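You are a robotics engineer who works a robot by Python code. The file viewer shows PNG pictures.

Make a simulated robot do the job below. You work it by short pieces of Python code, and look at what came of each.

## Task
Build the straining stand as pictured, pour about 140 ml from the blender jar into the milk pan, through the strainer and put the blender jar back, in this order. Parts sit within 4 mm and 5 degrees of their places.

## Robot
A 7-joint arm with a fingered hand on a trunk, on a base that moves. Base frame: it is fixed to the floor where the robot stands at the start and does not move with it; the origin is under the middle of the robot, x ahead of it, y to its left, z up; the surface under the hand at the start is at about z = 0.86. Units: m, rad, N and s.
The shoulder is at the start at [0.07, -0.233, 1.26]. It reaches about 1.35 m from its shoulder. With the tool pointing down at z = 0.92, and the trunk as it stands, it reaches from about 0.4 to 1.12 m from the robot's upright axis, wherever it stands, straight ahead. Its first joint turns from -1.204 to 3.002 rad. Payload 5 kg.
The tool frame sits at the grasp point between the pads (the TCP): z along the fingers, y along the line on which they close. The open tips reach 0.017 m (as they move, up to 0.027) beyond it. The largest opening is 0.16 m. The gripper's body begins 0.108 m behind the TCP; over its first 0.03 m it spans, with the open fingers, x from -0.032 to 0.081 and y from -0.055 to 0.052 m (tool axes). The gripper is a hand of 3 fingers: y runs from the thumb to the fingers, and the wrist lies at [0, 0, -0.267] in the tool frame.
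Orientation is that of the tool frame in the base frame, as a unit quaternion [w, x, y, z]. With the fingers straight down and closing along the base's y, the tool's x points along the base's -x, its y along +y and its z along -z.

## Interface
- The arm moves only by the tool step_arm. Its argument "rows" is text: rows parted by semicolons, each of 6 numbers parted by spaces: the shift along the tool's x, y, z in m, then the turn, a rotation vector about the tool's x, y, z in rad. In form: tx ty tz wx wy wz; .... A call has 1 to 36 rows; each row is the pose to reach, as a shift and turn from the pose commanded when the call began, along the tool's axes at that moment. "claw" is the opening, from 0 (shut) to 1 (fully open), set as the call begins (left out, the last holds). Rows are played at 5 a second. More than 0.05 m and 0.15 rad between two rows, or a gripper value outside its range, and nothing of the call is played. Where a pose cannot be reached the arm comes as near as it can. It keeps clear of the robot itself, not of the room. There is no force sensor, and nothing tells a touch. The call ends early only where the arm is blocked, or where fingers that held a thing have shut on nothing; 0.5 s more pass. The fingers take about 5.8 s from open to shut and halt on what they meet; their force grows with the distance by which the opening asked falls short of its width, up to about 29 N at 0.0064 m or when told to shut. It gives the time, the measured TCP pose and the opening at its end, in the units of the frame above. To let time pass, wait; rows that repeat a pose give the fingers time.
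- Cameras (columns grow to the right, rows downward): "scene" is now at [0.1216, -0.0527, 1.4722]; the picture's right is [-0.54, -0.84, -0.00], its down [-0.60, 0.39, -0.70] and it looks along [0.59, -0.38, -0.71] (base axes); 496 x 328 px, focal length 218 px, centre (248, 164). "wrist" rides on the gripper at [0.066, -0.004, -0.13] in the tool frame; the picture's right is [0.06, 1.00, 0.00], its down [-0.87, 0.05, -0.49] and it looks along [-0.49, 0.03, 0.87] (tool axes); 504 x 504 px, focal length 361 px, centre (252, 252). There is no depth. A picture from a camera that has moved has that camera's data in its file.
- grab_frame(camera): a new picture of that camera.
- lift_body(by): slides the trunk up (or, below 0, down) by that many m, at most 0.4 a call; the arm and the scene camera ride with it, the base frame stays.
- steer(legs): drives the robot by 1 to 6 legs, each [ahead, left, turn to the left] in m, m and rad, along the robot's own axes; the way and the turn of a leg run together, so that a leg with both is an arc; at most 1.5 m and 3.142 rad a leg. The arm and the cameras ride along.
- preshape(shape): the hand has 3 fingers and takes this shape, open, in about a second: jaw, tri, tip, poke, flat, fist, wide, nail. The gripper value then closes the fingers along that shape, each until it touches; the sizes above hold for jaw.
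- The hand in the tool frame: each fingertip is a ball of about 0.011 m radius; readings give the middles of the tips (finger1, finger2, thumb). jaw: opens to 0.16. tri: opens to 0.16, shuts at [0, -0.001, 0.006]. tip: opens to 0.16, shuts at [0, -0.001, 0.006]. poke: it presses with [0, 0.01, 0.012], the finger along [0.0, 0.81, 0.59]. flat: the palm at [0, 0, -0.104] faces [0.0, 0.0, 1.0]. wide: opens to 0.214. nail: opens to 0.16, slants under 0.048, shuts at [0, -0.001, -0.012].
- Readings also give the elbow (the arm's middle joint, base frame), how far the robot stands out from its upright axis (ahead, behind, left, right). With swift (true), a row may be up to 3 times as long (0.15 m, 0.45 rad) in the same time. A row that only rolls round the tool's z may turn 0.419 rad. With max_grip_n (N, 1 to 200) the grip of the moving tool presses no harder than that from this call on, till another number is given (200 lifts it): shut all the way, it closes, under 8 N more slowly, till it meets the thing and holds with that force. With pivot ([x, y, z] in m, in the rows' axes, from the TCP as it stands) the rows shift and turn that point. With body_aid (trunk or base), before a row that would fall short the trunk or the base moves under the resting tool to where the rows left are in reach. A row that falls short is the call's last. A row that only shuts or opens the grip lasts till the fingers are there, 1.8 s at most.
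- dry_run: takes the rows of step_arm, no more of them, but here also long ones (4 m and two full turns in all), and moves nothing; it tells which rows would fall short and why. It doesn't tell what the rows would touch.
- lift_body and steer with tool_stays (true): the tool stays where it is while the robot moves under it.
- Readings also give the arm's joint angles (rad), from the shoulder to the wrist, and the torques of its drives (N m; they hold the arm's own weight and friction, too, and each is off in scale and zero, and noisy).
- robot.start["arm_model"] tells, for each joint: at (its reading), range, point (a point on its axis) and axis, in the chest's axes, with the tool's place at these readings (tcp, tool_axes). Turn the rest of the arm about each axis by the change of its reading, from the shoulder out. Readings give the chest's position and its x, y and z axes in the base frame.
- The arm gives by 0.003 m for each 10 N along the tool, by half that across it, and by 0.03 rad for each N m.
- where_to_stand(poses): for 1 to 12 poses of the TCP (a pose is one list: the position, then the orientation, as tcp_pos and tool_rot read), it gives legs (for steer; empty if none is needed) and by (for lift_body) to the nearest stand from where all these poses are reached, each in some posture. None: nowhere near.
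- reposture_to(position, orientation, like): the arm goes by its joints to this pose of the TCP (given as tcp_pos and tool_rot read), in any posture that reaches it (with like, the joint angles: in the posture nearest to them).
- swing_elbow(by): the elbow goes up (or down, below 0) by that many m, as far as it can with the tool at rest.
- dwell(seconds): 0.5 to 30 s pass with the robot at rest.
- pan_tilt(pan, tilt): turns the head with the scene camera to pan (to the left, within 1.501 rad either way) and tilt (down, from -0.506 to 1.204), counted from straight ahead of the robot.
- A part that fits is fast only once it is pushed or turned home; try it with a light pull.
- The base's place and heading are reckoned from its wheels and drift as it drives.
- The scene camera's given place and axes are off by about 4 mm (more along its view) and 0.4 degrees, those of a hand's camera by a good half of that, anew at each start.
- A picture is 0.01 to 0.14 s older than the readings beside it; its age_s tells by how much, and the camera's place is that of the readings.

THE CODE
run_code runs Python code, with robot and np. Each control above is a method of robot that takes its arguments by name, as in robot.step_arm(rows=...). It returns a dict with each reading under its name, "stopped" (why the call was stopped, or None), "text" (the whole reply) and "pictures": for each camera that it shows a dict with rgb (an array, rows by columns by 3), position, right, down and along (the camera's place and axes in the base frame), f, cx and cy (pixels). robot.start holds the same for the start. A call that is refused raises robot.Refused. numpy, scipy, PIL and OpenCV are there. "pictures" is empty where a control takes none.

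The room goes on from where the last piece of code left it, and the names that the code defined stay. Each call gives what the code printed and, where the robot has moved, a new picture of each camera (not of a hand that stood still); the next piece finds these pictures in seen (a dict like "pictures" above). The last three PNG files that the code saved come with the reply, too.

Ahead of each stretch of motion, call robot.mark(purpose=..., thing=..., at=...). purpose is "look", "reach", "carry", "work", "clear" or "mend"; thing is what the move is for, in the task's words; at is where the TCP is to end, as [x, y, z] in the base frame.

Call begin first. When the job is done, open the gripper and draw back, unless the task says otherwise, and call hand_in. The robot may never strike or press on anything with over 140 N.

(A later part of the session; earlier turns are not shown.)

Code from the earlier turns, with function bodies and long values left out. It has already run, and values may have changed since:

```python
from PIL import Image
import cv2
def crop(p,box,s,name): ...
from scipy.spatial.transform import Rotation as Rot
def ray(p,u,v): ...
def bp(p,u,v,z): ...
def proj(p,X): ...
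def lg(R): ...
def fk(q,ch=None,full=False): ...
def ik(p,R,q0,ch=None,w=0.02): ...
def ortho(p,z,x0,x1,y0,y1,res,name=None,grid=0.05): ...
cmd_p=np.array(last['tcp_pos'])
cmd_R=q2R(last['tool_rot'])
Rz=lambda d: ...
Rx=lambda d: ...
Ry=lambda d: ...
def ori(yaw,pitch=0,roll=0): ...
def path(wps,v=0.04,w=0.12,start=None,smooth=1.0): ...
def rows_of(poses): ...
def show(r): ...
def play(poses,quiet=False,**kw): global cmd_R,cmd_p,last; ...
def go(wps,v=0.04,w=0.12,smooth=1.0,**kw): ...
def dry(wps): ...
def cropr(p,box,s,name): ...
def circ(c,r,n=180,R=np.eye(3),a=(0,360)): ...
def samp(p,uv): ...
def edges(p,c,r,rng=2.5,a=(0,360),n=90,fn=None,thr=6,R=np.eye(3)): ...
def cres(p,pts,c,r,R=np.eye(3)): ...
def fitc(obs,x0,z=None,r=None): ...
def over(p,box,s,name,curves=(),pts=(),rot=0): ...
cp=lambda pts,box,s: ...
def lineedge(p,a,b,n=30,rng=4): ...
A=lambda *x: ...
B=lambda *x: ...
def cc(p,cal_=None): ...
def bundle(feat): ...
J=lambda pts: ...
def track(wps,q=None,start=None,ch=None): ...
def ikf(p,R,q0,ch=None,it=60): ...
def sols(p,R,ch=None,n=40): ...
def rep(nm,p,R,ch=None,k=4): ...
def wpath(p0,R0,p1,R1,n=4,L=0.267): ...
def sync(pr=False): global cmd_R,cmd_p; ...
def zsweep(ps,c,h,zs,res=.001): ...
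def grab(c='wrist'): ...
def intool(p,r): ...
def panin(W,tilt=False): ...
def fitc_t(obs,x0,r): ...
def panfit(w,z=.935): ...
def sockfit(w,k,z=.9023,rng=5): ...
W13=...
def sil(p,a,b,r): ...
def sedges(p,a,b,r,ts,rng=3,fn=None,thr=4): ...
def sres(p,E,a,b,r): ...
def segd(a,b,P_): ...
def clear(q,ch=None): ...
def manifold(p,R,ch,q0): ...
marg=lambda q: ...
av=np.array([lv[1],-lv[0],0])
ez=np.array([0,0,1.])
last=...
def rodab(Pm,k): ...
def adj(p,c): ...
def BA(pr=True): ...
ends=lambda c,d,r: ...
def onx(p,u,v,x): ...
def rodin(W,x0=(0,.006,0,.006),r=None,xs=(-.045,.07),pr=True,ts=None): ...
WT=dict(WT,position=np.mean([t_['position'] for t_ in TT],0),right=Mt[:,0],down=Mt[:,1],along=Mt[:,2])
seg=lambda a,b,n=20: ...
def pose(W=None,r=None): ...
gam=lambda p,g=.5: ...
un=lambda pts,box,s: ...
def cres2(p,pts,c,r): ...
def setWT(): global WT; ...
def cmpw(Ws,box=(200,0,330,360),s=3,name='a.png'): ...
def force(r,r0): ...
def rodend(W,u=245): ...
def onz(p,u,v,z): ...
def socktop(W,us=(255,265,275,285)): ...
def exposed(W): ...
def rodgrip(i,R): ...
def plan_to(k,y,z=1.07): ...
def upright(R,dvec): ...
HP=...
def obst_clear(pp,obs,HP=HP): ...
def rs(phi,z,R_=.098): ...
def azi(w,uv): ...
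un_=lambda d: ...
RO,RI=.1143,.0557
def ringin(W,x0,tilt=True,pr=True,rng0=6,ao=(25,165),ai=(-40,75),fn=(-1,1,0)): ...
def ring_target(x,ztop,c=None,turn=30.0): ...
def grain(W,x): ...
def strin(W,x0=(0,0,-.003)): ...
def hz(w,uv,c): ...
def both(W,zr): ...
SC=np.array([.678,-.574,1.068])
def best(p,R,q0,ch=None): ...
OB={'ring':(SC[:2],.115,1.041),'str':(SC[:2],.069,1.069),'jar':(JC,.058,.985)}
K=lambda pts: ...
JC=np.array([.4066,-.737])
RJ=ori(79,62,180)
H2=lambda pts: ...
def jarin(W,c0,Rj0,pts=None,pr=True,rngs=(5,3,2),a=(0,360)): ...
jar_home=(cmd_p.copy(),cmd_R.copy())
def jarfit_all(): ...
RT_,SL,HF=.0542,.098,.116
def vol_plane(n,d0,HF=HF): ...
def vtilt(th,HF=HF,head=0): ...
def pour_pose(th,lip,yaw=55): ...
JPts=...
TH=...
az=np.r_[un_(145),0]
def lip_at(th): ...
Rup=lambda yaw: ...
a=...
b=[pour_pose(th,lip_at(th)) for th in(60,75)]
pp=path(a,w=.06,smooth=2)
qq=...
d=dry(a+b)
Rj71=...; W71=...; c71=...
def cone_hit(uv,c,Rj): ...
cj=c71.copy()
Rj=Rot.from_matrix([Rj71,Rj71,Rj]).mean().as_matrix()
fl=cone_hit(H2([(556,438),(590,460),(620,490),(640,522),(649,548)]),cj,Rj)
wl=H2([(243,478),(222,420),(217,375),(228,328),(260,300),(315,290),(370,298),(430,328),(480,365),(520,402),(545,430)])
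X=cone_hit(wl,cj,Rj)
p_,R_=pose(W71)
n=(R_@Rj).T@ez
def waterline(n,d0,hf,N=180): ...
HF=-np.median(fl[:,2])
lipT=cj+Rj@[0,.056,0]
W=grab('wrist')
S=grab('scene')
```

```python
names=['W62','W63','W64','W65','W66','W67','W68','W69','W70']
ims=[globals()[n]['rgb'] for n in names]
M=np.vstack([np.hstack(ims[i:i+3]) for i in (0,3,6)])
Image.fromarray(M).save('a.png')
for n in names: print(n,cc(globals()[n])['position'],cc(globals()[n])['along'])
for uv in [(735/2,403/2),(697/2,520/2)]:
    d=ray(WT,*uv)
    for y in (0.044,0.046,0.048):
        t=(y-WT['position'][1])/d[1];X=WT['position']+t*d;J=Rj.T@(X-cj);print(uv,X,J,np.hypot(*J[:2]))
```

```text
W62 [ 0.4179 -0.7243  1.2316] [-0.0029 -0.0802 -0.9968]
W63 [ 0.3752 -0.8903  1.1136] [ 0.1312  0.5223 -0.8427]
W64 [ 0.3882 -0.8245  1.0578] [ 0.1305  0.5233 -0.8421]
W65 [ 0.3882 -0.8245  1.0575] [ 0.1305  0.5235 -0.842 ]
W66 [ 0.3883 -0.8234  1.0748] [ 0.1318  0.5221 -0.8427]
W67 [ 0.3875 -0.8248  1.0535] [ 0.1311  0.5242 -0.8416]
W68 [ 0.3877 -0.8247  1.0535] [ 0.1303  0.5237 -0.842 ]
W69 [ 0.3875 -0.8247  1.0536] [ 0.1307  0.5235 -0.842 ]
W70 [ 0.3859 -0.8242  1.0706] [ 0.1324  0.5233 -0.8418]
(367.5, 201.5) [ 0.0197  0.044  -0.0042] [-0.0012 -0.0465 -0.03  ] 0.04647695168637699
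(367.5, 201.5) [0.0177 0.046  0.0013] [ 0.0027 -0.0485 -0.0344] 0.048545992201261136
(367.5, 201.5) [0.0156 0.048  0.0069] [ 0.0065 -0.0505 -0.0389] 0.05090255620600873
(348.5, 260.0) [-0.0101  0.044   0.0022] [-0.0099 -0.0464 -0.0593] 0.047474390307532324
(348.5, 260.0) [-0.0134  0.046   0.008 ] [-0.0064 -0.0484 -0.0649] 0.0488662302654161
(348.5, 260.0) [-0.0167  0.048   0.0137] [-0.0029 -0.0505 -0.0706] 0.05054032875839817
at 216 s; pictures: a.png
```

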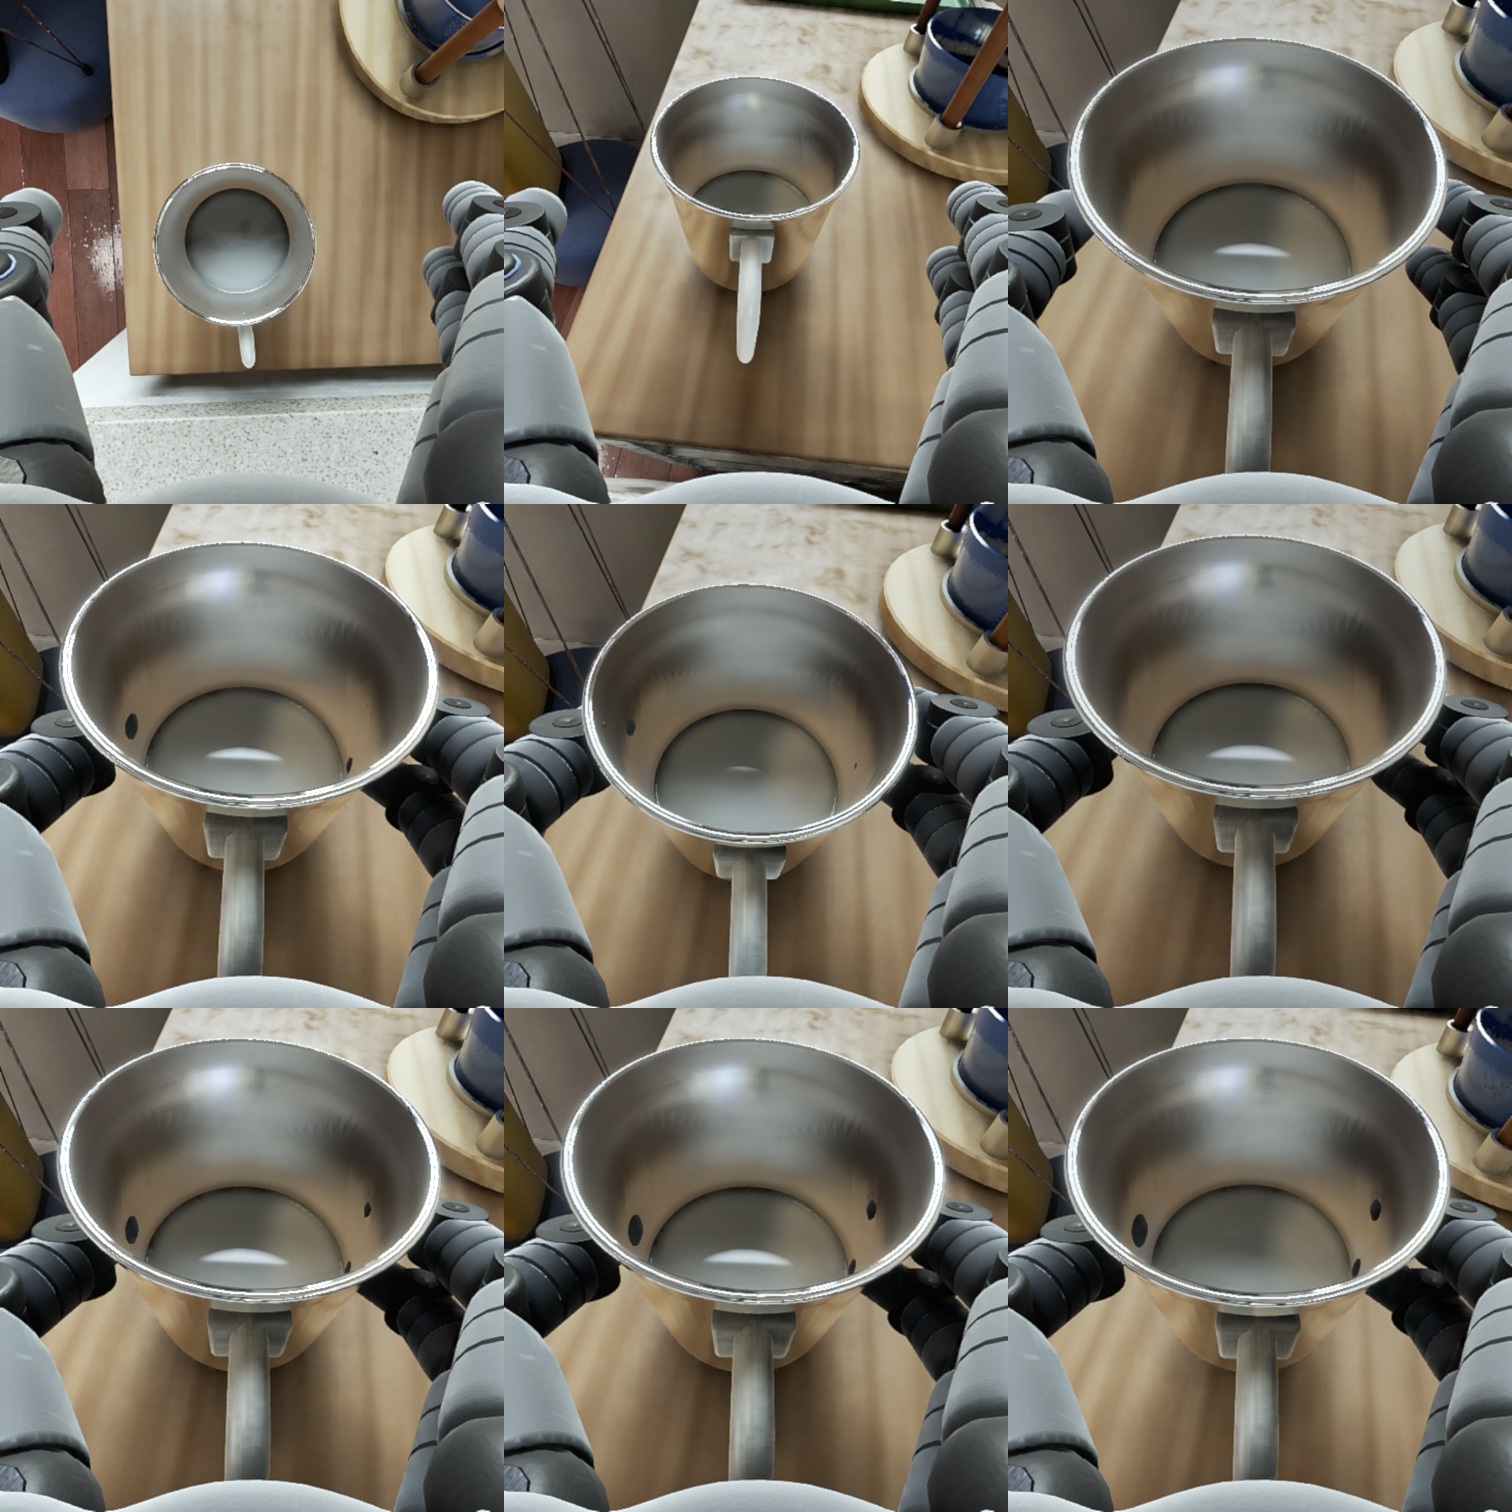

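```python
P_,R_=pose(W);nJ=Rj.T@R_.T@ez;print(nJ,np.degrees(np.arccos(nJ[2])))
p=dict(WT,rgb=W['rgb'])
toT=lambda Q:cj+Q@Rj.T
over(p,(90,120,350,300),5,'a.png',[toT(waterline(nJ,d,.116,120)) for d in (-.0525,-.058)]+[toT(circ([0,0,-h],RT_-SL*h,120)) for h in (.098,.108)])
crop(W,(90,120,350,300),5,'b.png')
s=cc(S);toB=lambda Q:P_+toT(Q)@R_.T
# average several scene frames
acc=np.mean([grab('scene')['rgb'].astype(float) for _ in range(6)],0).astype(np.uint8)
s=dict(s,rgb=acc)
over(s,(255,72,295,110),24,'c.png',[toB(waterline(nJ,d,.10,60)) for d in (-.0525,-.058)]+[toB(circ([0,0,-h],RT_-SL*h,60)) for h in (.098,0)])
```

```text
[ 0.0084 -0.7377  0.6751] 47.53981347938943
at 219 s; pictures: a.png, b.png, c.png
```

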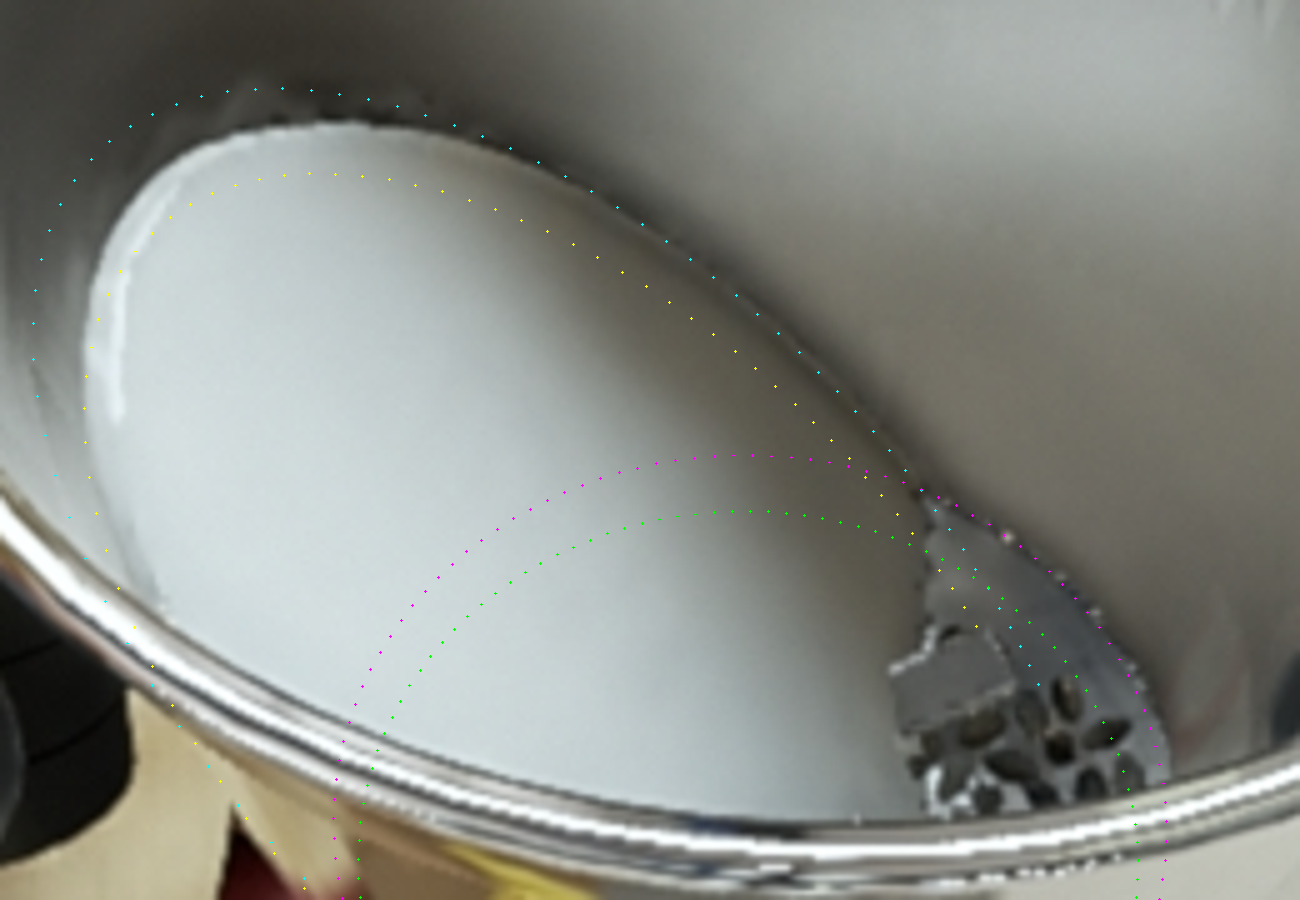

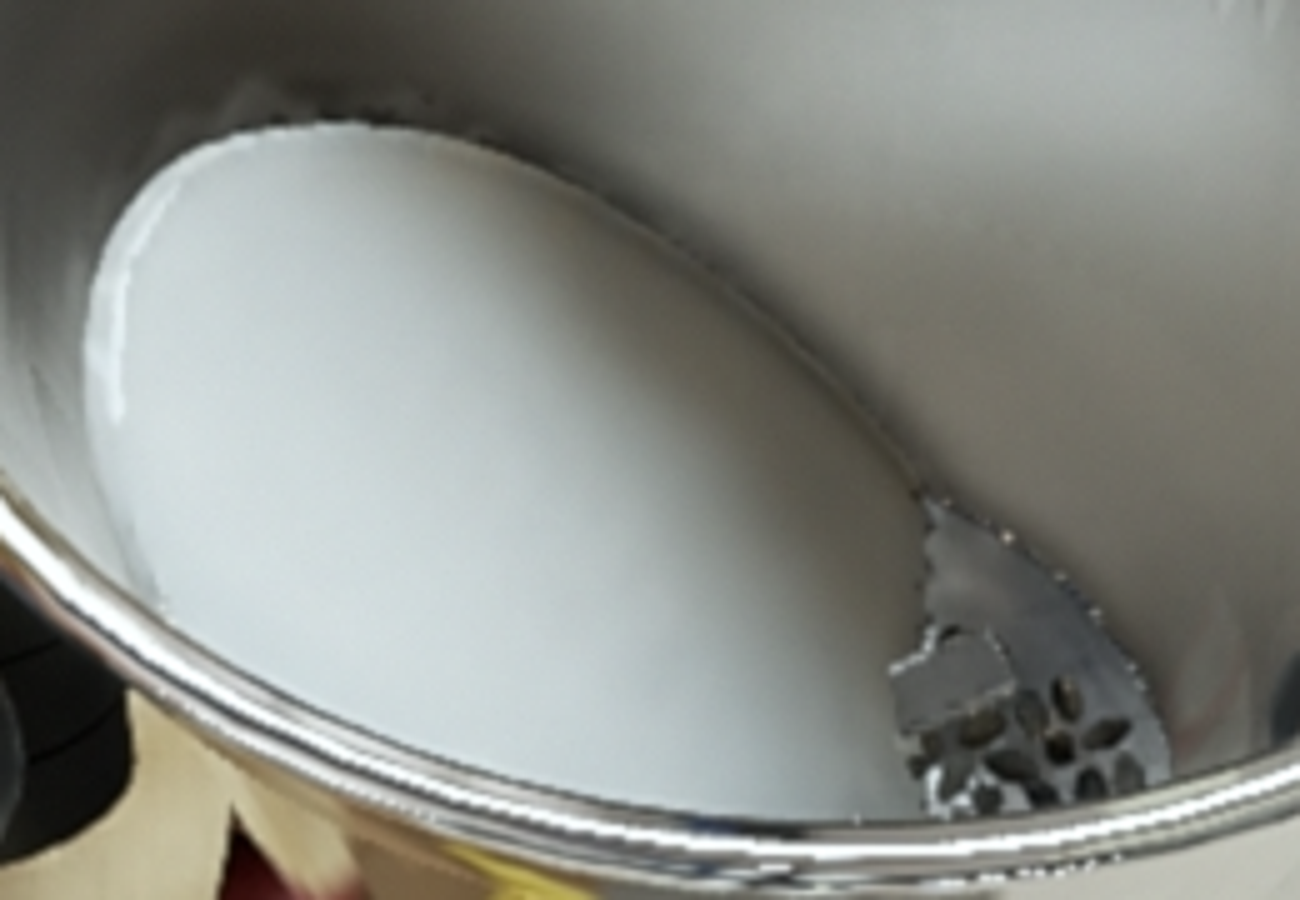

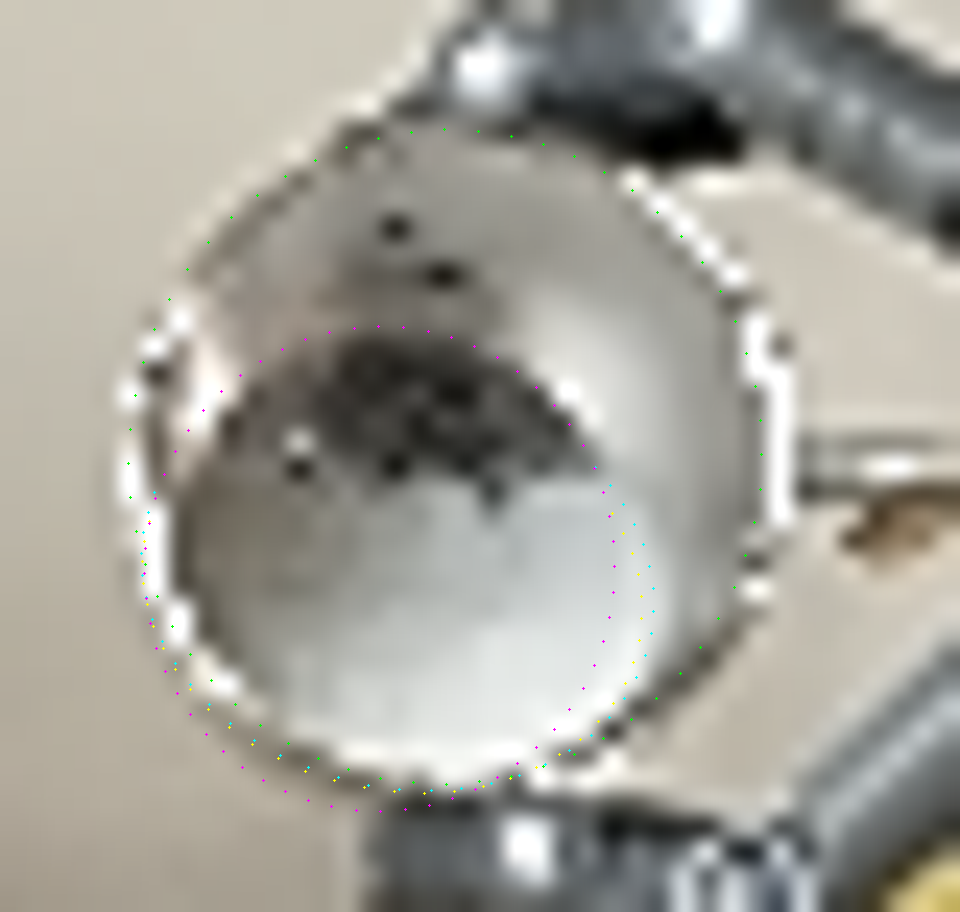

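```python
wl=np.array([(925,495),(880,437),(820,372),(760,318),(700,268),(640,224),(580,186),(520,157),(460,136),(400,125),(340,122),(280,125),(220,138),(170,163),(130,202),(103,250),(89,300),(84,360),(87,420),(97,480),(113,530),(133,575)])/5+[90,120]
def plane_hit(uv,n,d,c=None,R=None):
    c=cj if c is None else c;R=Rj if R is None else R
    o=R.T@(WT['position']-c);out=[]
    for u,v in uv:
        e=R.T@ray(WT,u,v);out.append(o+e*(d-n@o)/(n@e))
    return np.array(out)
im=np.full((900,1200,3),255,np.uint8)
XY=lambda h,r:(int(50+h*1e4),int(850-(r-.035)*3.5e4))
for h in np.arange(0,.111,.01):cv2.line(im,XY(h,.035),XY(h,.058),(220,220,220),1);cv2.putText(im,'%d'%round(h*1e3),XY(h,.0342),0,.5,(0,0,0))
for r in np.arange(.036,.0581,.002):cv2.line(im,XY(0,r),XY(.11,r),(220,220,220),1);cv2.putText(im,'%d'%round(r*1e3),XY(-.004,r),0,.5,(0,0,0))
cv2.line(im,XY(0,RT_),XY(.1,RT_-SL*.1),(0,0,0),1)
for d,col in zip((-.050,-.052,-.054,-.056,-.058),[(255,0,0),(255,160,0),(0,170,0),(0,0,255),(200,0,200)]):
    Q=plane_hit(wl,nJ,d);pts=np.array([XY(-q[2],np.hypot(q[0],q[1])) for q in Q]);cv2.polylines(im,[pts],False,col,1)
    for q,u in zip(Q,pts):cv2.circle(im,tuple(int(a) for a in u),4,col,-1 if q[0]>0 else 1)
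Image.fromarray(im).save('a.png')
print(Rj.T@(WT['position']-cj));print((plane_hit(wl,nJ,-.054)*1e3).round(1))
```

```text
[-0.0918  0.0008  0.0742]
[[  42.5  -18.9 -101.2]
 [  45.7  -12.8  -94.6]
 [  48.    -5.   -86.1]
 [  48.5    2.2  -78.2]
 [  48.5    9.   -70.8]
 [  47.6   15.3  -63.9]
 [  46.    21.1  -57.5]
 [  43.4   26.5  -51.6]
 [  39.9   31.3  -46.3]
 [  35.6   35.7  -41.5]
 [  30.8   39.6  -37.1]
 [  25.6   43.1  -33.2]
 [  19.9   46.2  -29.8]
 [  14.2   48.4  -27.3]
 [   8.2   49.7  -25.8]
 [   2.6   50.2  -25.1]
 [  -2.3   50.1  -25.2]
 [  -7.4   49.4  -25.9]
 [ -11.9   48.4  -26.9]
 [ -16.1   47.1  -28.3]
 [ -19.2   45.7  -29.8]
 [ -21.8   44.2  -31.4]]
at 219 s; pictures: a.png
```

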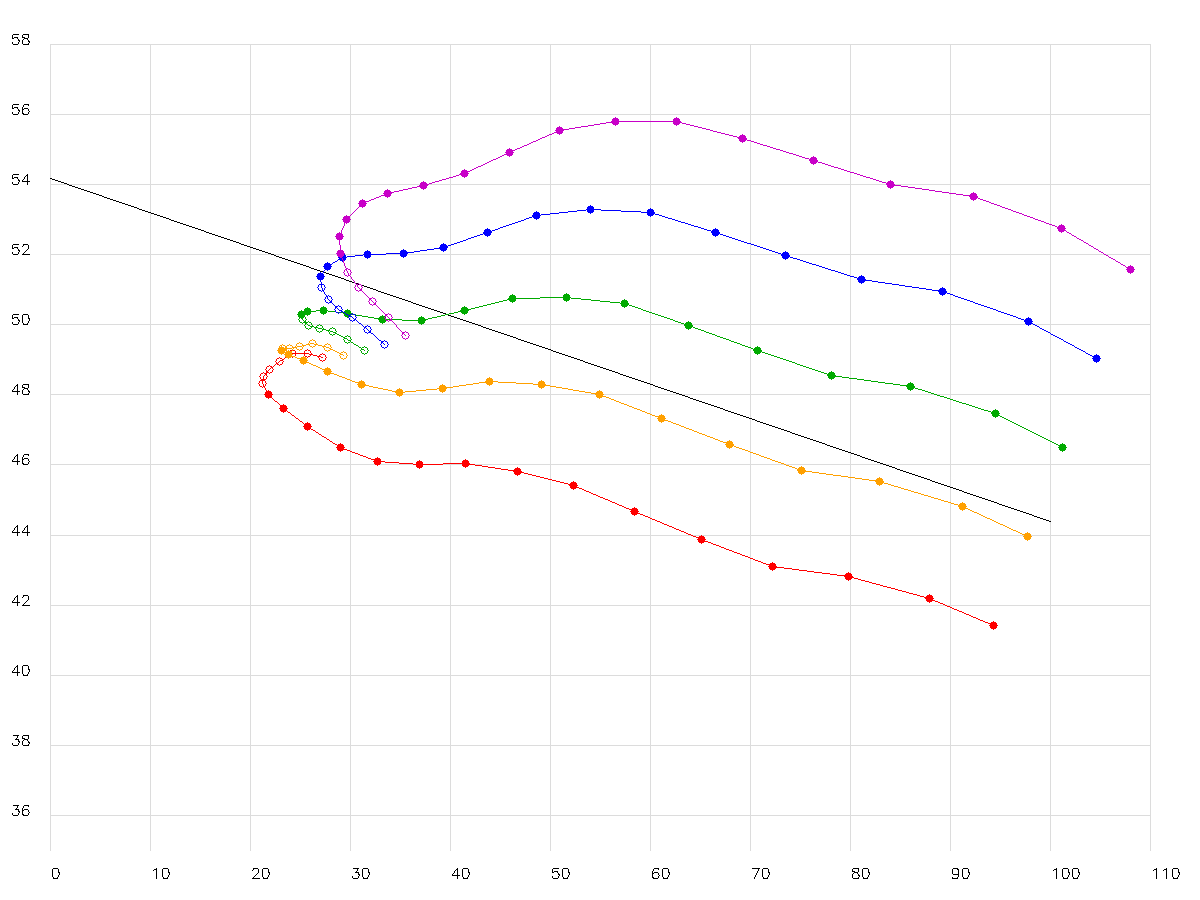

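```python
PH=np.array([0,8,16,24,35,45,55,62,69,76,84,92,99,105])/1e3;PR=np.array([54.2,52.2,50.7,49.6,49.1,49.0,48.8,48.2,47.5,46.9,46.4,45.7,44.8,44])/1e3
prof=lambda h:np.interp(h,PH,PR)
def vol2(n,d0,hf=.099):
    h=(np.arange(400)+.5)/400*hf;rr=prof(h);s=max(np.hypot(n[0],n[1]),1e-6);t=np.clip((d0+n[2]*h)/s/rr,-1,1)
    return float((rr**2*(np.pi-np.arccos(t)+t*np.sqrt(1-t*t))).sum()*hf/400*1e6)
def vt2(th,hf=.099,head=0):
    n=np.array([0,-np.sin(np.radians(th)),np.cos(np.radians(th))]);h=np.linspace(0,.05,51)
    return vol2(n,(n[1]*prof(h)-n[2]*h).max()+head,hf)
def wl2(n,d0,hf=.099,N=150):
    t=np.linspace(0,2*np.pi,N,endpoint=False);k=n[0]*np.cos(t)+n[1]*np.sin(t);h=np.linspace(0,hf,400);o=[]
    for ti,ki in zip(t,k):
        g=ki*prof(h)-n[2]*h-d0;i=np.nonzero(g[:-1]*g[1:]<=0)[0]
        for j in i:o.append([prof(h[j])*np.cos(ti),prof(h[j])*np.sin(ti),-h[j]])
    return np.array(o)
for hf in (.097,.099,.101,.103,.105):print(hf,vol2(ez,-.0727,hf),vol2(nJ,-.0527,hf))
fl=np.array([(925,497),(930,520),(925,550),(926,590),(924,620),(925,795)])/5+[90,120]
print((plane_hit(fl,nJ,-.0527)*1e3).round(1))
for head in (0,.0015):print([(t,round(vt2(t,.099,head))) for t in range(50,86,2)])
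```

```text
0.097 162.9312645424737 159.76428770350907
0.099 175.509514254574 169.2912672565776
0.101 188.35988999715013 179.02013886250458
0.103 201.48076505284678 188.93856900097006
0.105 213.03688201486796 199.03484536209456
[[ 40.5 -18.7 -99. ]
 [ 37.6 -19.3 -99.7]
 [ 32.5 -18.6 -98.8]
 [ 26.8 -18.7 -98.9]
 [ 22.4 -18.4 -98.5]
 [ -0.5 -18.4 -98.2]]
[(50, 256), (52, 231), (54, 208), (56, 186), (58, 164), (60, 145), (62, 126), (64, 108), (66, 92), (68, 77), (70, 63), (72, 50), (74, 38), (76, 27), (78, 19), (80, 12), (82, 7), (84, 4)]
[(50, 271), (52, 246), (54, 222), (56, 199), (58, 178), (60, 157), (62, 138), (64, 120), (66, 103), (68, 87), (70, 72), (72, 58), (74, 46), (76, 34), (78, 25), (80, 18), (82, 12), (84, 8)]
at 219 s; pictures: none, as the robot has not moved
```

```python
ths=[49,51,53.2,55.4,57.4,59.2,60.6,61.7,62.7,63.6,64.5,65.4,66.3,67.2,68.1,69,69.9,70.8,71.7,72.5,73]
pp=[pour_pose(t,lip_at(t)) for t in ths]
print(np.linalg.norm(pp[0][0]-cmd_p),np.degrees(lg(pp[0][1]@cmd_R.T)))
print(OB.keys(),obst_clear(pp+[pour_pose(78,lip_at(78))],OB,TH),obst_clear(pp+[pour_pose(78,lip_at(78))],OB,JPts))
d=dry(pp+[pour_pose(78,lip_at(78))])
if 'every row' in d['text'] and min(obst_clear(pp,OB,TH).values())>.008:
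    robot.mark(purpose='work',thing='blender jar',at=[float(x) for x in pp[-1][0]])
    r=play(pp);W72=grab('wrist');S72=grab('scene')
    r=robot.dwell(seconds=2);W73=grab('wrist');S73=grab('scene')
    Image.fromarray(np.hstack([W72['rgb'],W73['rgb']])).resize((1512,756),Image.BICUBIC).save('a.png')
    Image.fromarray(np.hstack([S72['rgb'][55:185,225:325],S73['rgb'][55:185,225:325]])).resize((1400,910),Image.BICUBIC).save('b.png')
```

```text
0.0016619159629138302 [-1.2094 -0.8851 -0.5461]
dict_keys(['ring', 'str', 'jar']) {'ring': 0.041, 'str': 0.013, 'jar': 0.189} {'ring': 0.029, 'str': 0.029, 'jar': 0.278}
every row is in reach
fingertips at the last pose, as now bent (base frame): [[0.744, -0.613, 1.23], [0.756, -0.64, 1.222], [0.73, -0.613, 1.115]]
t 226.1 stopped None tcp [0.7392, -0.6262, 1.1682] err mm [ 0.3 -1.2  0.2] rot err deg [ 0.22  0.   -0.15] w 0.0895
  q [0.171, 1.689, -0.866, 1.838, 0.539, 0.283, 1.731] tau [17.01, 49.22, 28.08, 0.22, 3.41, 0.3, -0.32] elbow [0.0869, -0.7951, 1.5044]
  tips [[0.0146, 0.0553, 0.0053], [-0.0148, 0.0526, 0.0064], [0.0, -0.0593, 0.0053]] chest [0.0037, -0.0101, 1.4589] [0.0, -0.0021, -0.001]
at 229 s; pictures: scene, wrist, a.png, b.png
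```

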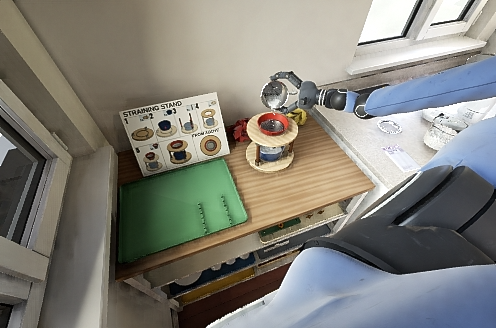

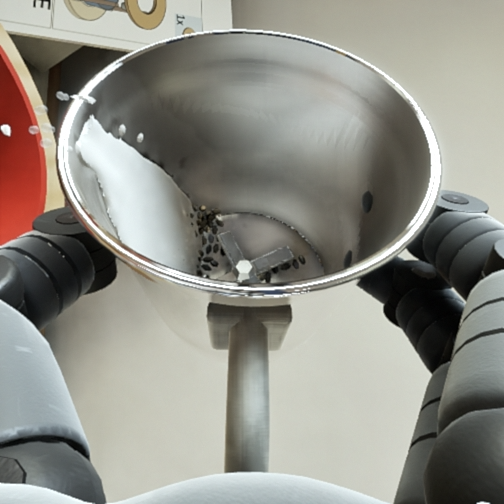

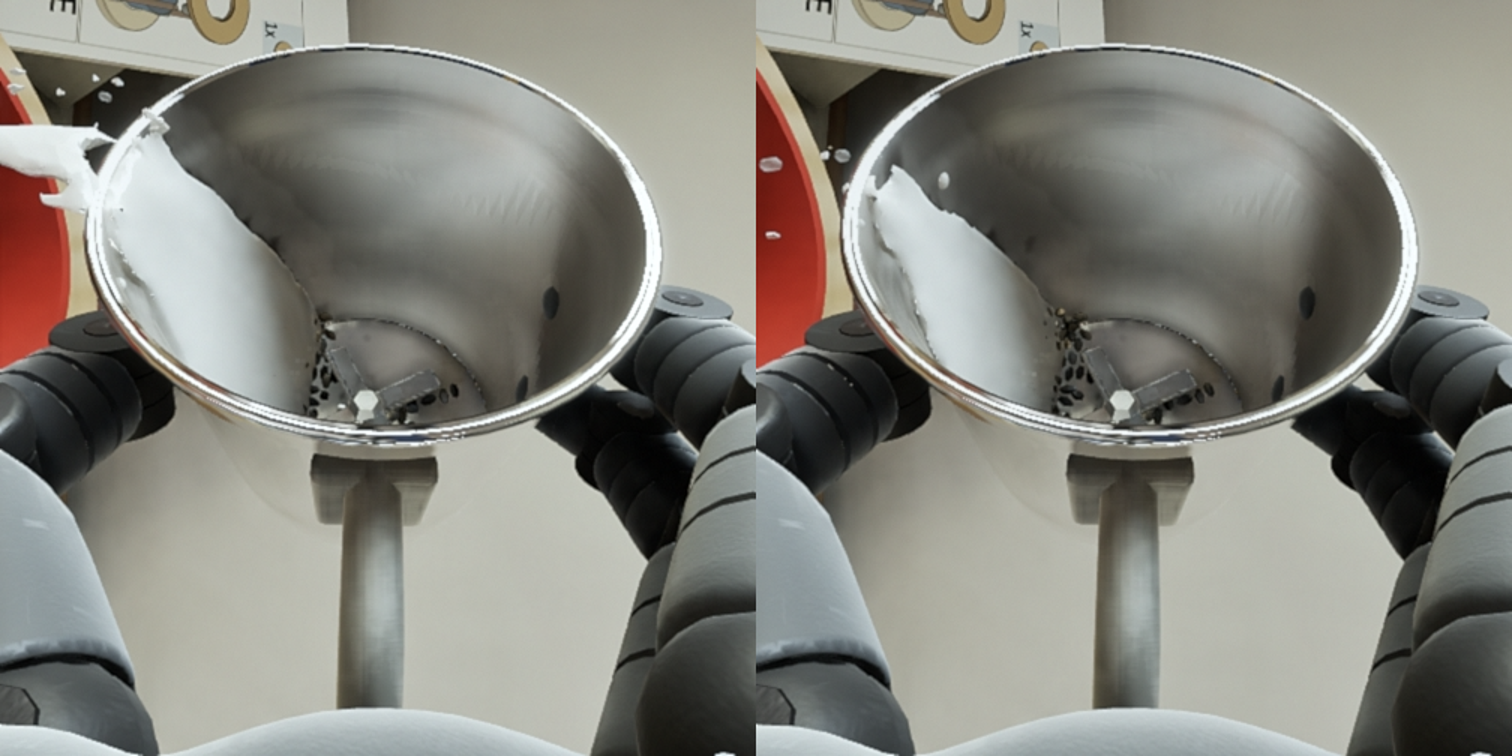

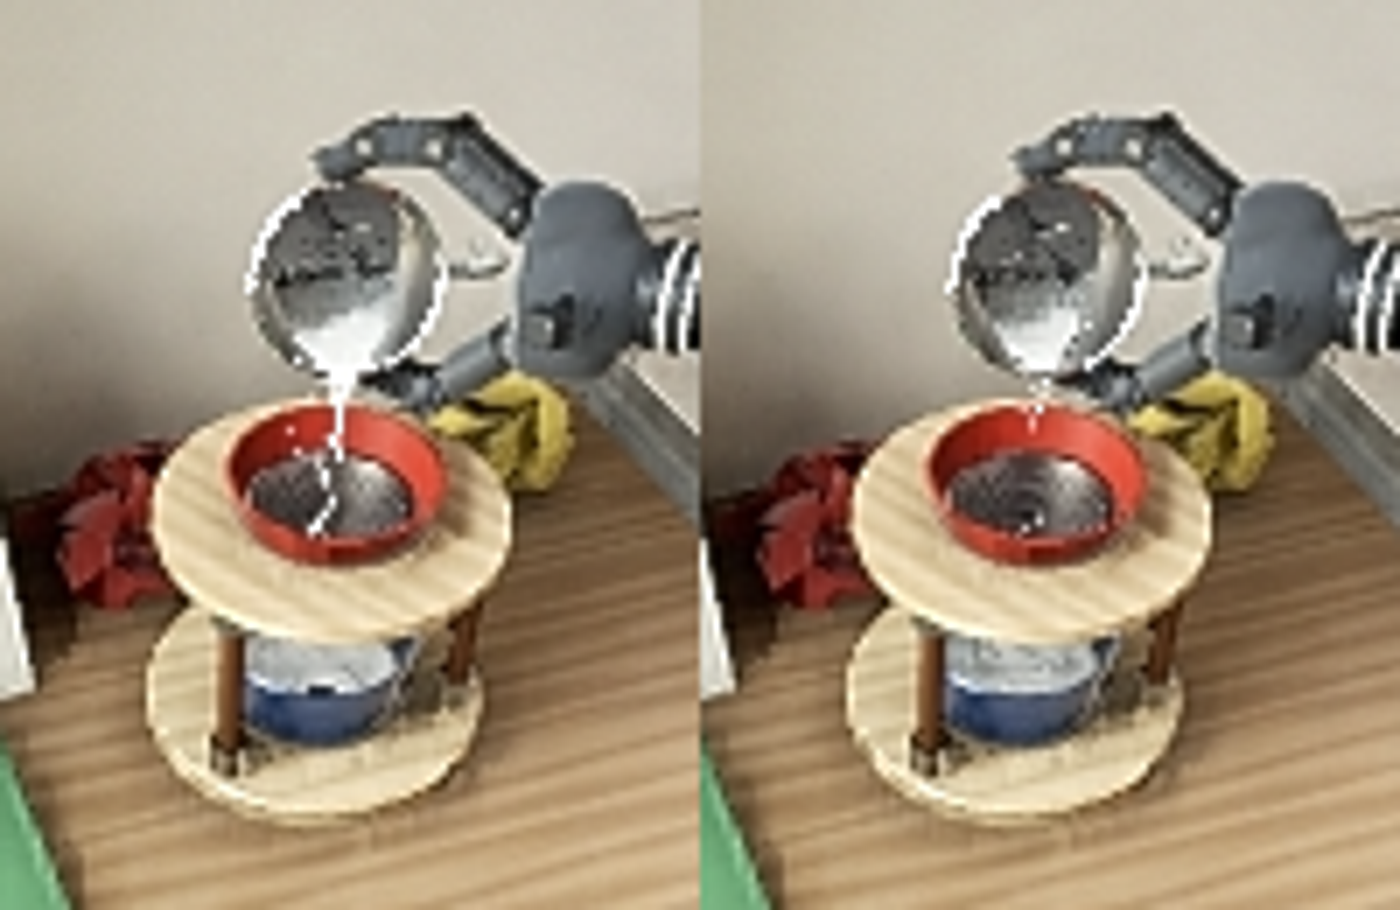

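```python
W74=grab('wrist')
P_,R_=pose(W74,r);c2,R2=jarin(W74,cj,Rj,rngs=(3,2));nJ=R2.T@R_.T@ez;print(nJ,np.degrees(np.arccos(nJ[2])))
p=dict(WT,rgb=W74['rgb']);toT=lambda Q:c2+Q@R2.T
dl=np.hypot(*nJ[:2])*-RT_
ds=[dl-.002,dl,dl+.002,dl+.004];print([(round(d,4),round(vol2(nJ,d))) for d in ds])
over(p,(50,90,290,300),5,'a.png',[toT(wl2(nJ,d,.099,240)) for d in ds]+[toT(circ([0,0,-.099],.0448,120))])
```

```text
rim in tool [ 47.   -2.9 -17.4] turn [-0.2 -0.1 -0.3] 0.87 120
[ 0.0024 -0.9577  0.2876] 73.28425867329642
[(np.float64(-0.0539), 32), (np.float64(-0.0519), 42), (np.float64(-0.0499), 53), (np.float64(-0.0479), 66)]
at 231 s; pictures: a.png
```

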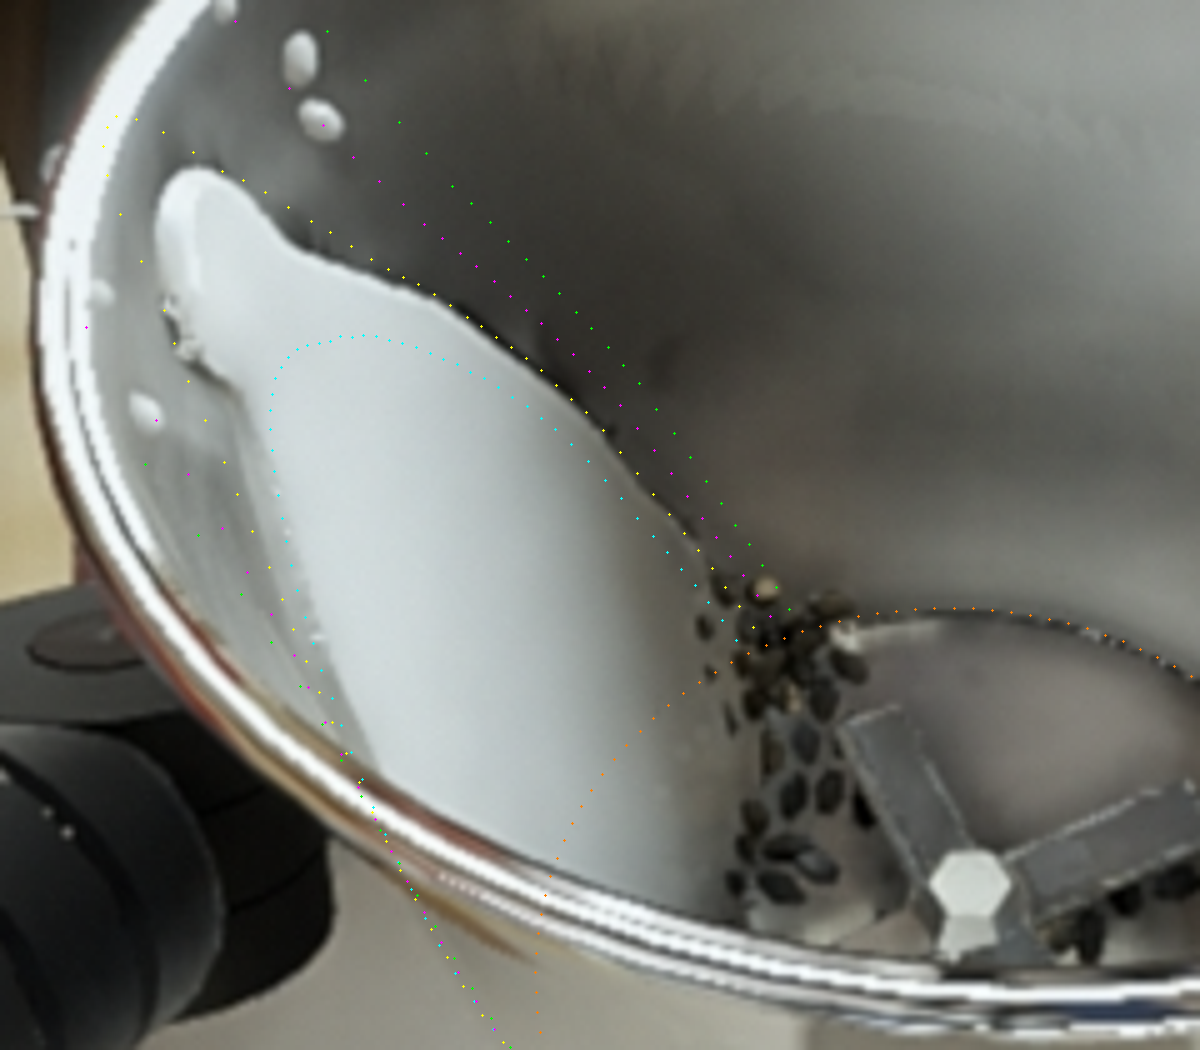

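```python
pp=[pour_pose(t,lip_at(t)) for t in (73.9,74.7)]
robot.mark(purpose='work',thing='blender jar',at=[float(x) for x in pp[-1][0]])
r=play(pp);r=robot.dwell(seconds=2);W75=grab('wrist');S75=grab('scene')
P_,R_=pose(W75,r);nJ=R2.T@R_.T@ez;print(nJ,np.degrees(np.arccos(nJ[2])))
p=dict(WT,rgb=W75['rgb'])
dl=np.hypot(*nJ[:2])*-RT_
ds=[dl-.002,dl,dl+.002];print([(round(d,4),round(vol2(nJ,d))) for d in ds])
over(p,(50,90,290,300),5,'a.png',[toT(wl2(nJ,d,.099,240)) for d in ds]+[toT(circ([0,0,-.099],.0448,120))])
crop(S75,(225,55,325,185),7,'b.png')
```

```text
t 232.3 stopped None tcp [0.7382, -0.6243, 1.1717] err mm [ 0.4 -0.1  2.3] rot err deg [ 0.31  0.1  -0.1 ] w 0.0895
  q [0.169, 1.689, -0.871, 1.843, 0.56, 0.278, 1.709] tau [17.24, 48.82, 27.92, 0.53, 3.28, 0.22, -0.28] elbow [0.0869, -0.7951, 1.5044]
  tips [[0.0146, 0.0553, 0.0053], [-0.0148, 0.0526, 0.0064], [0.0, -0.0593, 0.0053]] chest [0.0036, -0.0102, 1.4589] [0.0, -0.0021, -0.001]
[ 0.0031 -0.9652  0.2615] 74.84071132107351
[(np.float64(-0.0543), 25), (np.float64(-0.0523), 33), (np.float64(-0.0503), 44)]
at 235 s; pictures: scene, wrist, a.png, b.png
```

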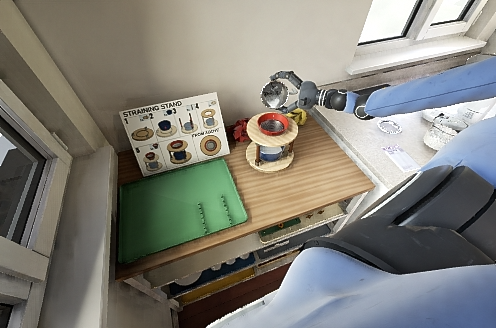

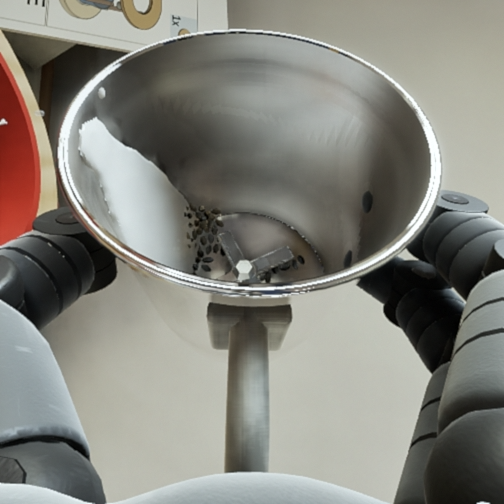

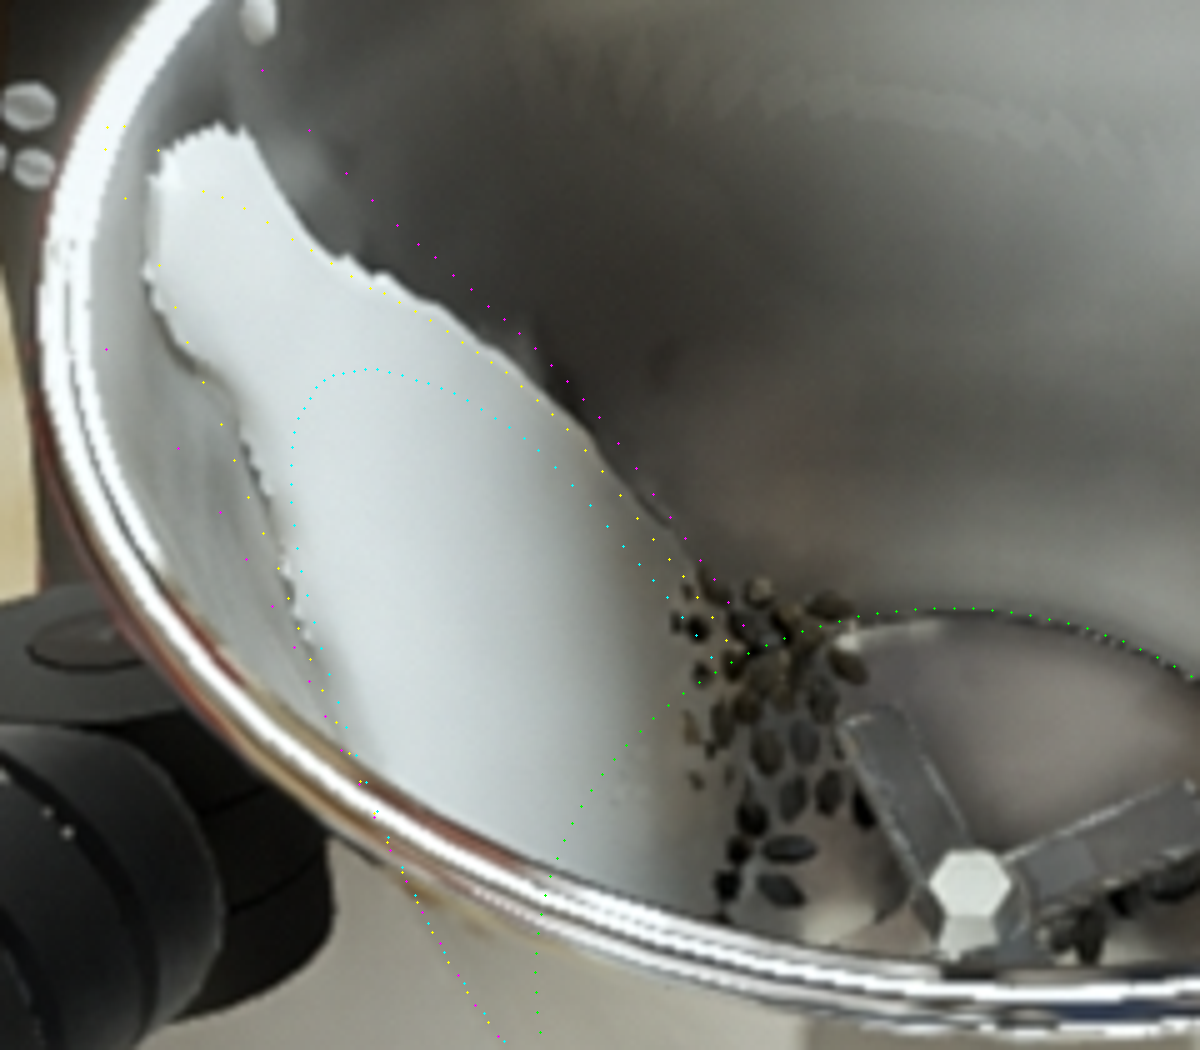

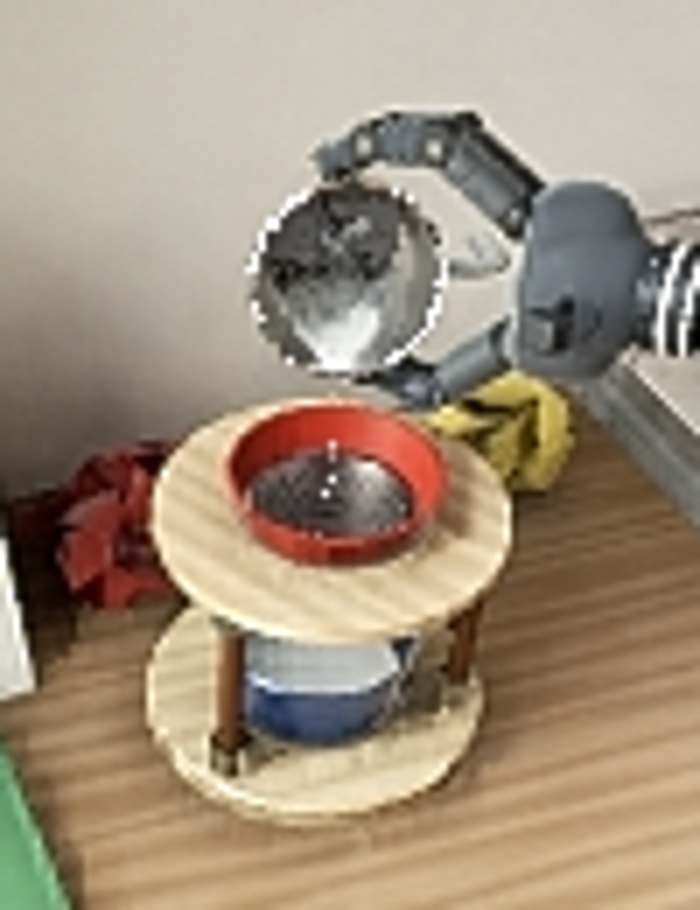

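```python
print(jar_home,JC,OB)
cj_old,Rj_old=cj.copy(),Rj.copy()
cjn=(cj+c2)/2;Rjn=Rot.from_matrix([Rj,R2]).mean().as_matrix()
Rhome=Rz(79)@Rjn.T
print('home turn vs grasp',np.degrees(lg(Rhome@RJ.T)))
phome=np.array([.4066,-.737,.982])-Rhome@cjn;print(phome)
back=[pour_pose(t,lip_at(t)) for t in (70,60,50,40,30,15)]
for b in back:print(b[0])
wps=back+[(np.array([.66,-.715,1.17]),Rup(62)),(np.array([.50,-.74,1.13]),Rup(70)),(phome+[.008,0,.11],Rup(77)),(phome+[0,0,.05],Rhome)]
pb=path(wps,v=.022,w=.075,smooth=1.5);print(len(pb))
ob={k:OB[k] for k in ('ring','str')}
print(obst_clear(pb,ob,TH),obst_clear(pb,ob,JPts),obst_clear(pb,ob,HP))
d=dry(pb[::2]+[pb[-1]])
pe,Re=pb[-1];cam=dict(WT,position=pe+Re@WT['position'],right=Re@WT['right'],down=Re@WT['down'],along=Re@WT['along'])
print(proj(cam,circ([.678,-.574,.90],.059,12)).round(0).tolist());print(proj(cam,circ([.678,-.574,.938],.069,12)).round(0).tolist())
```

```text
(array([ 0.4075, -0.7414,  0.9311]), array([[ 0.0896,  0.9816,  0.1685],
       [ 0.4608, -0.1908,  0.8667],
       [ 0.8829,  0.    , -0.4695]])) [ 0.4066 -0.737 ] {'ring': (array([ 0.678, -0.574]), 0.115, 1.041), 'str': (array([ 0.678, -0.574]), 0.069, 1.069), 'jar': (array([ 0.408, -0.737]), 0.058, 0.985)}
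home turn vs grasp [-0.4422  0.2828 -0.1398]
[ 0.4077 -0.7443  0.9325]
[ 0.7407 -0.6263  1.1654]
[ 0.7457 -0.6298  1.1559]
[ 0.7489 -0.632   1.1511]
[ 0.7617 -0.641   1.1538]
[ 0.7726 -0.6486  1.1565]
[ 0.7799 -0.6537  1.155 ]
39
{'ring': 0.041, 'str': 0.013} {'ring': 0.029, 'str': 0.019} {'ring': 0.074, 'str': 0.046}
every row is in reach
fingertips at the last pose, as now bent (base frame): [[0.464, -0.743, 0.993], [0.459, -0.757, 0.967], [0.351, -0.729, 0.981]]
[[553.0, 105.0], [528.0, 87.0], [498.0, 75.0], [469.0, 72.0], [446.0, 78.0], [435.0, 92.0], [441.0, 112.0], [463.0, 133.0], [498.0, 148.0], [533.0, 152.0], [557.0, 143.0], [564.0, 125.0]]
[[595.0, 66.0], [562.0, 45.0], [523.0, 32.0], [486.0, 28.0], [457.0, 35.0], [445.0, 51.0], [452.0, 74.0], [483.0, 99.0], [529.0, 118.0], [576.0, 123.0], [607.0, 112.0], [613.0, 91.0]]
at 237 s; pictures: scene, wrist
```

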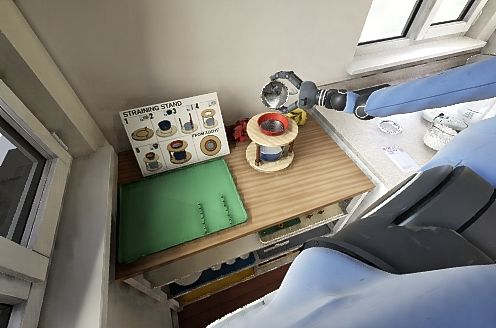

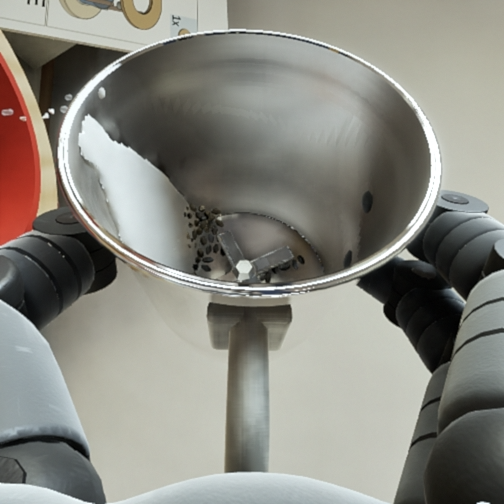

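```python
wps=back+[(np.array([.66,-.72,1.173]),Rup(61)),(np.array([.50,-.745,1.125]),Rup(66)),(phome+[.012,0,.115],Rup(68)),(phome+[.002,0,.055],Rup(70))]
pb=path(wps,v=.022,w=.07,smooth=1.5);print(len(pb))
cl=[obst_clear(pb,ob,X) for X in (TH,JPts,HP)];print(cl)
d=dry(pb[::2]+[pb[-1]])
tl=[np.degrees(np.arccos(np.clip((R@Rj)[2,2],-1,1))) for _,R in pb];k=int(np.argmin(abs(np.array(tl)-47)))+1;print(np.round(tl),k)
if 'every row' in d['text'] and min(min(c.values()) for c in cl)>.01:
    robot.mark(purpose='work',thing='blender jar',at=[float(x) for x in pb[k-1][0]])
    r76=play(pb[:k]);W76=grab('wrist')
    if not r76['stopped']:
        robot.mark(purpose='carry',thing='blender jar',at=[float(x) for x in phome])
        r77=play(pb[k:]);W77=grab('wrist');S77=grab('scene')
        crop(W76,(0,0,504,504),2,'a.png');crop(W77,(354,0,504,150),7,'b.png')
```

```text
40
[{'ring': 0.042, 'str': 0.014}, {'ring': 0.029, 'str': 0.02}, {'ring': 0.074, 'str': 0.046}]
every row is in reach
fingertips at the last pose, as now bent (base frame): [[0.466, -0.752, 0.999], [0.459, -0.764, 0.972], [0.356, -0.72, 0.986]]
[74. 72. 69. 65. 61. 57. 53. 49. 45. 41. 37. 33. 29. 25. 21. 17. 14. 11.  9.  7.  4.  2.  1.  0.  0.  0.  0.  0.  0.  0.  0.  0.  0.  0.  0.  0.  0.
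  0.  0.  0.] 8
t 242.0 stopped None tcp [0.749, -0.6343, 1.1514] err mm [-2.3 -0.6 -0.7] rot err deg [-0.04  0.04 -0.01] w 0.0897
  q [0.209, 1.689, -0.773, 1.785, 0.225, 0.389, 2.084] tau [18.03, 50.13, 29.84, -0.28, 3.11, 0.27, -0.35] elbow [0.088, -0.7955, 1.5052]
  tips [[0.0146, 0.0553, 0.0053], [-0.0148, 0.0526, 0.0064], [0.0, -0.0593, 0.0053]] chest [0.004, -0.0104, 1.4589] [0.0, -0.0021, -0.001]
t 249.1 stopped None tcp [0.408, -0.7454, 0.989] err mm [-1.7 -1.1  1.5] rot err deg [-0.04  0.36 -0.22] w 0.0898
  q [0.457, 1.768, -1.424, 1.517, 0.003, 1.21, 2.279] tau [8.93, 51.34, 18.75, -4.98, 1.16, 1.47, -0.26] elbow [0.0455, -0.7919, 1.5253]
  tips [[0.0146, 0.0553, 0.0053], [-0.0153, 0.0541, 0.0065], [0.0, -0.0593, 0.0053]] chest [0.0018, -0.0122, 1.4597] [0.0, -0.0021, -0.001]
at 249 s; pictures: scene, wrist, a.png, b.png
```

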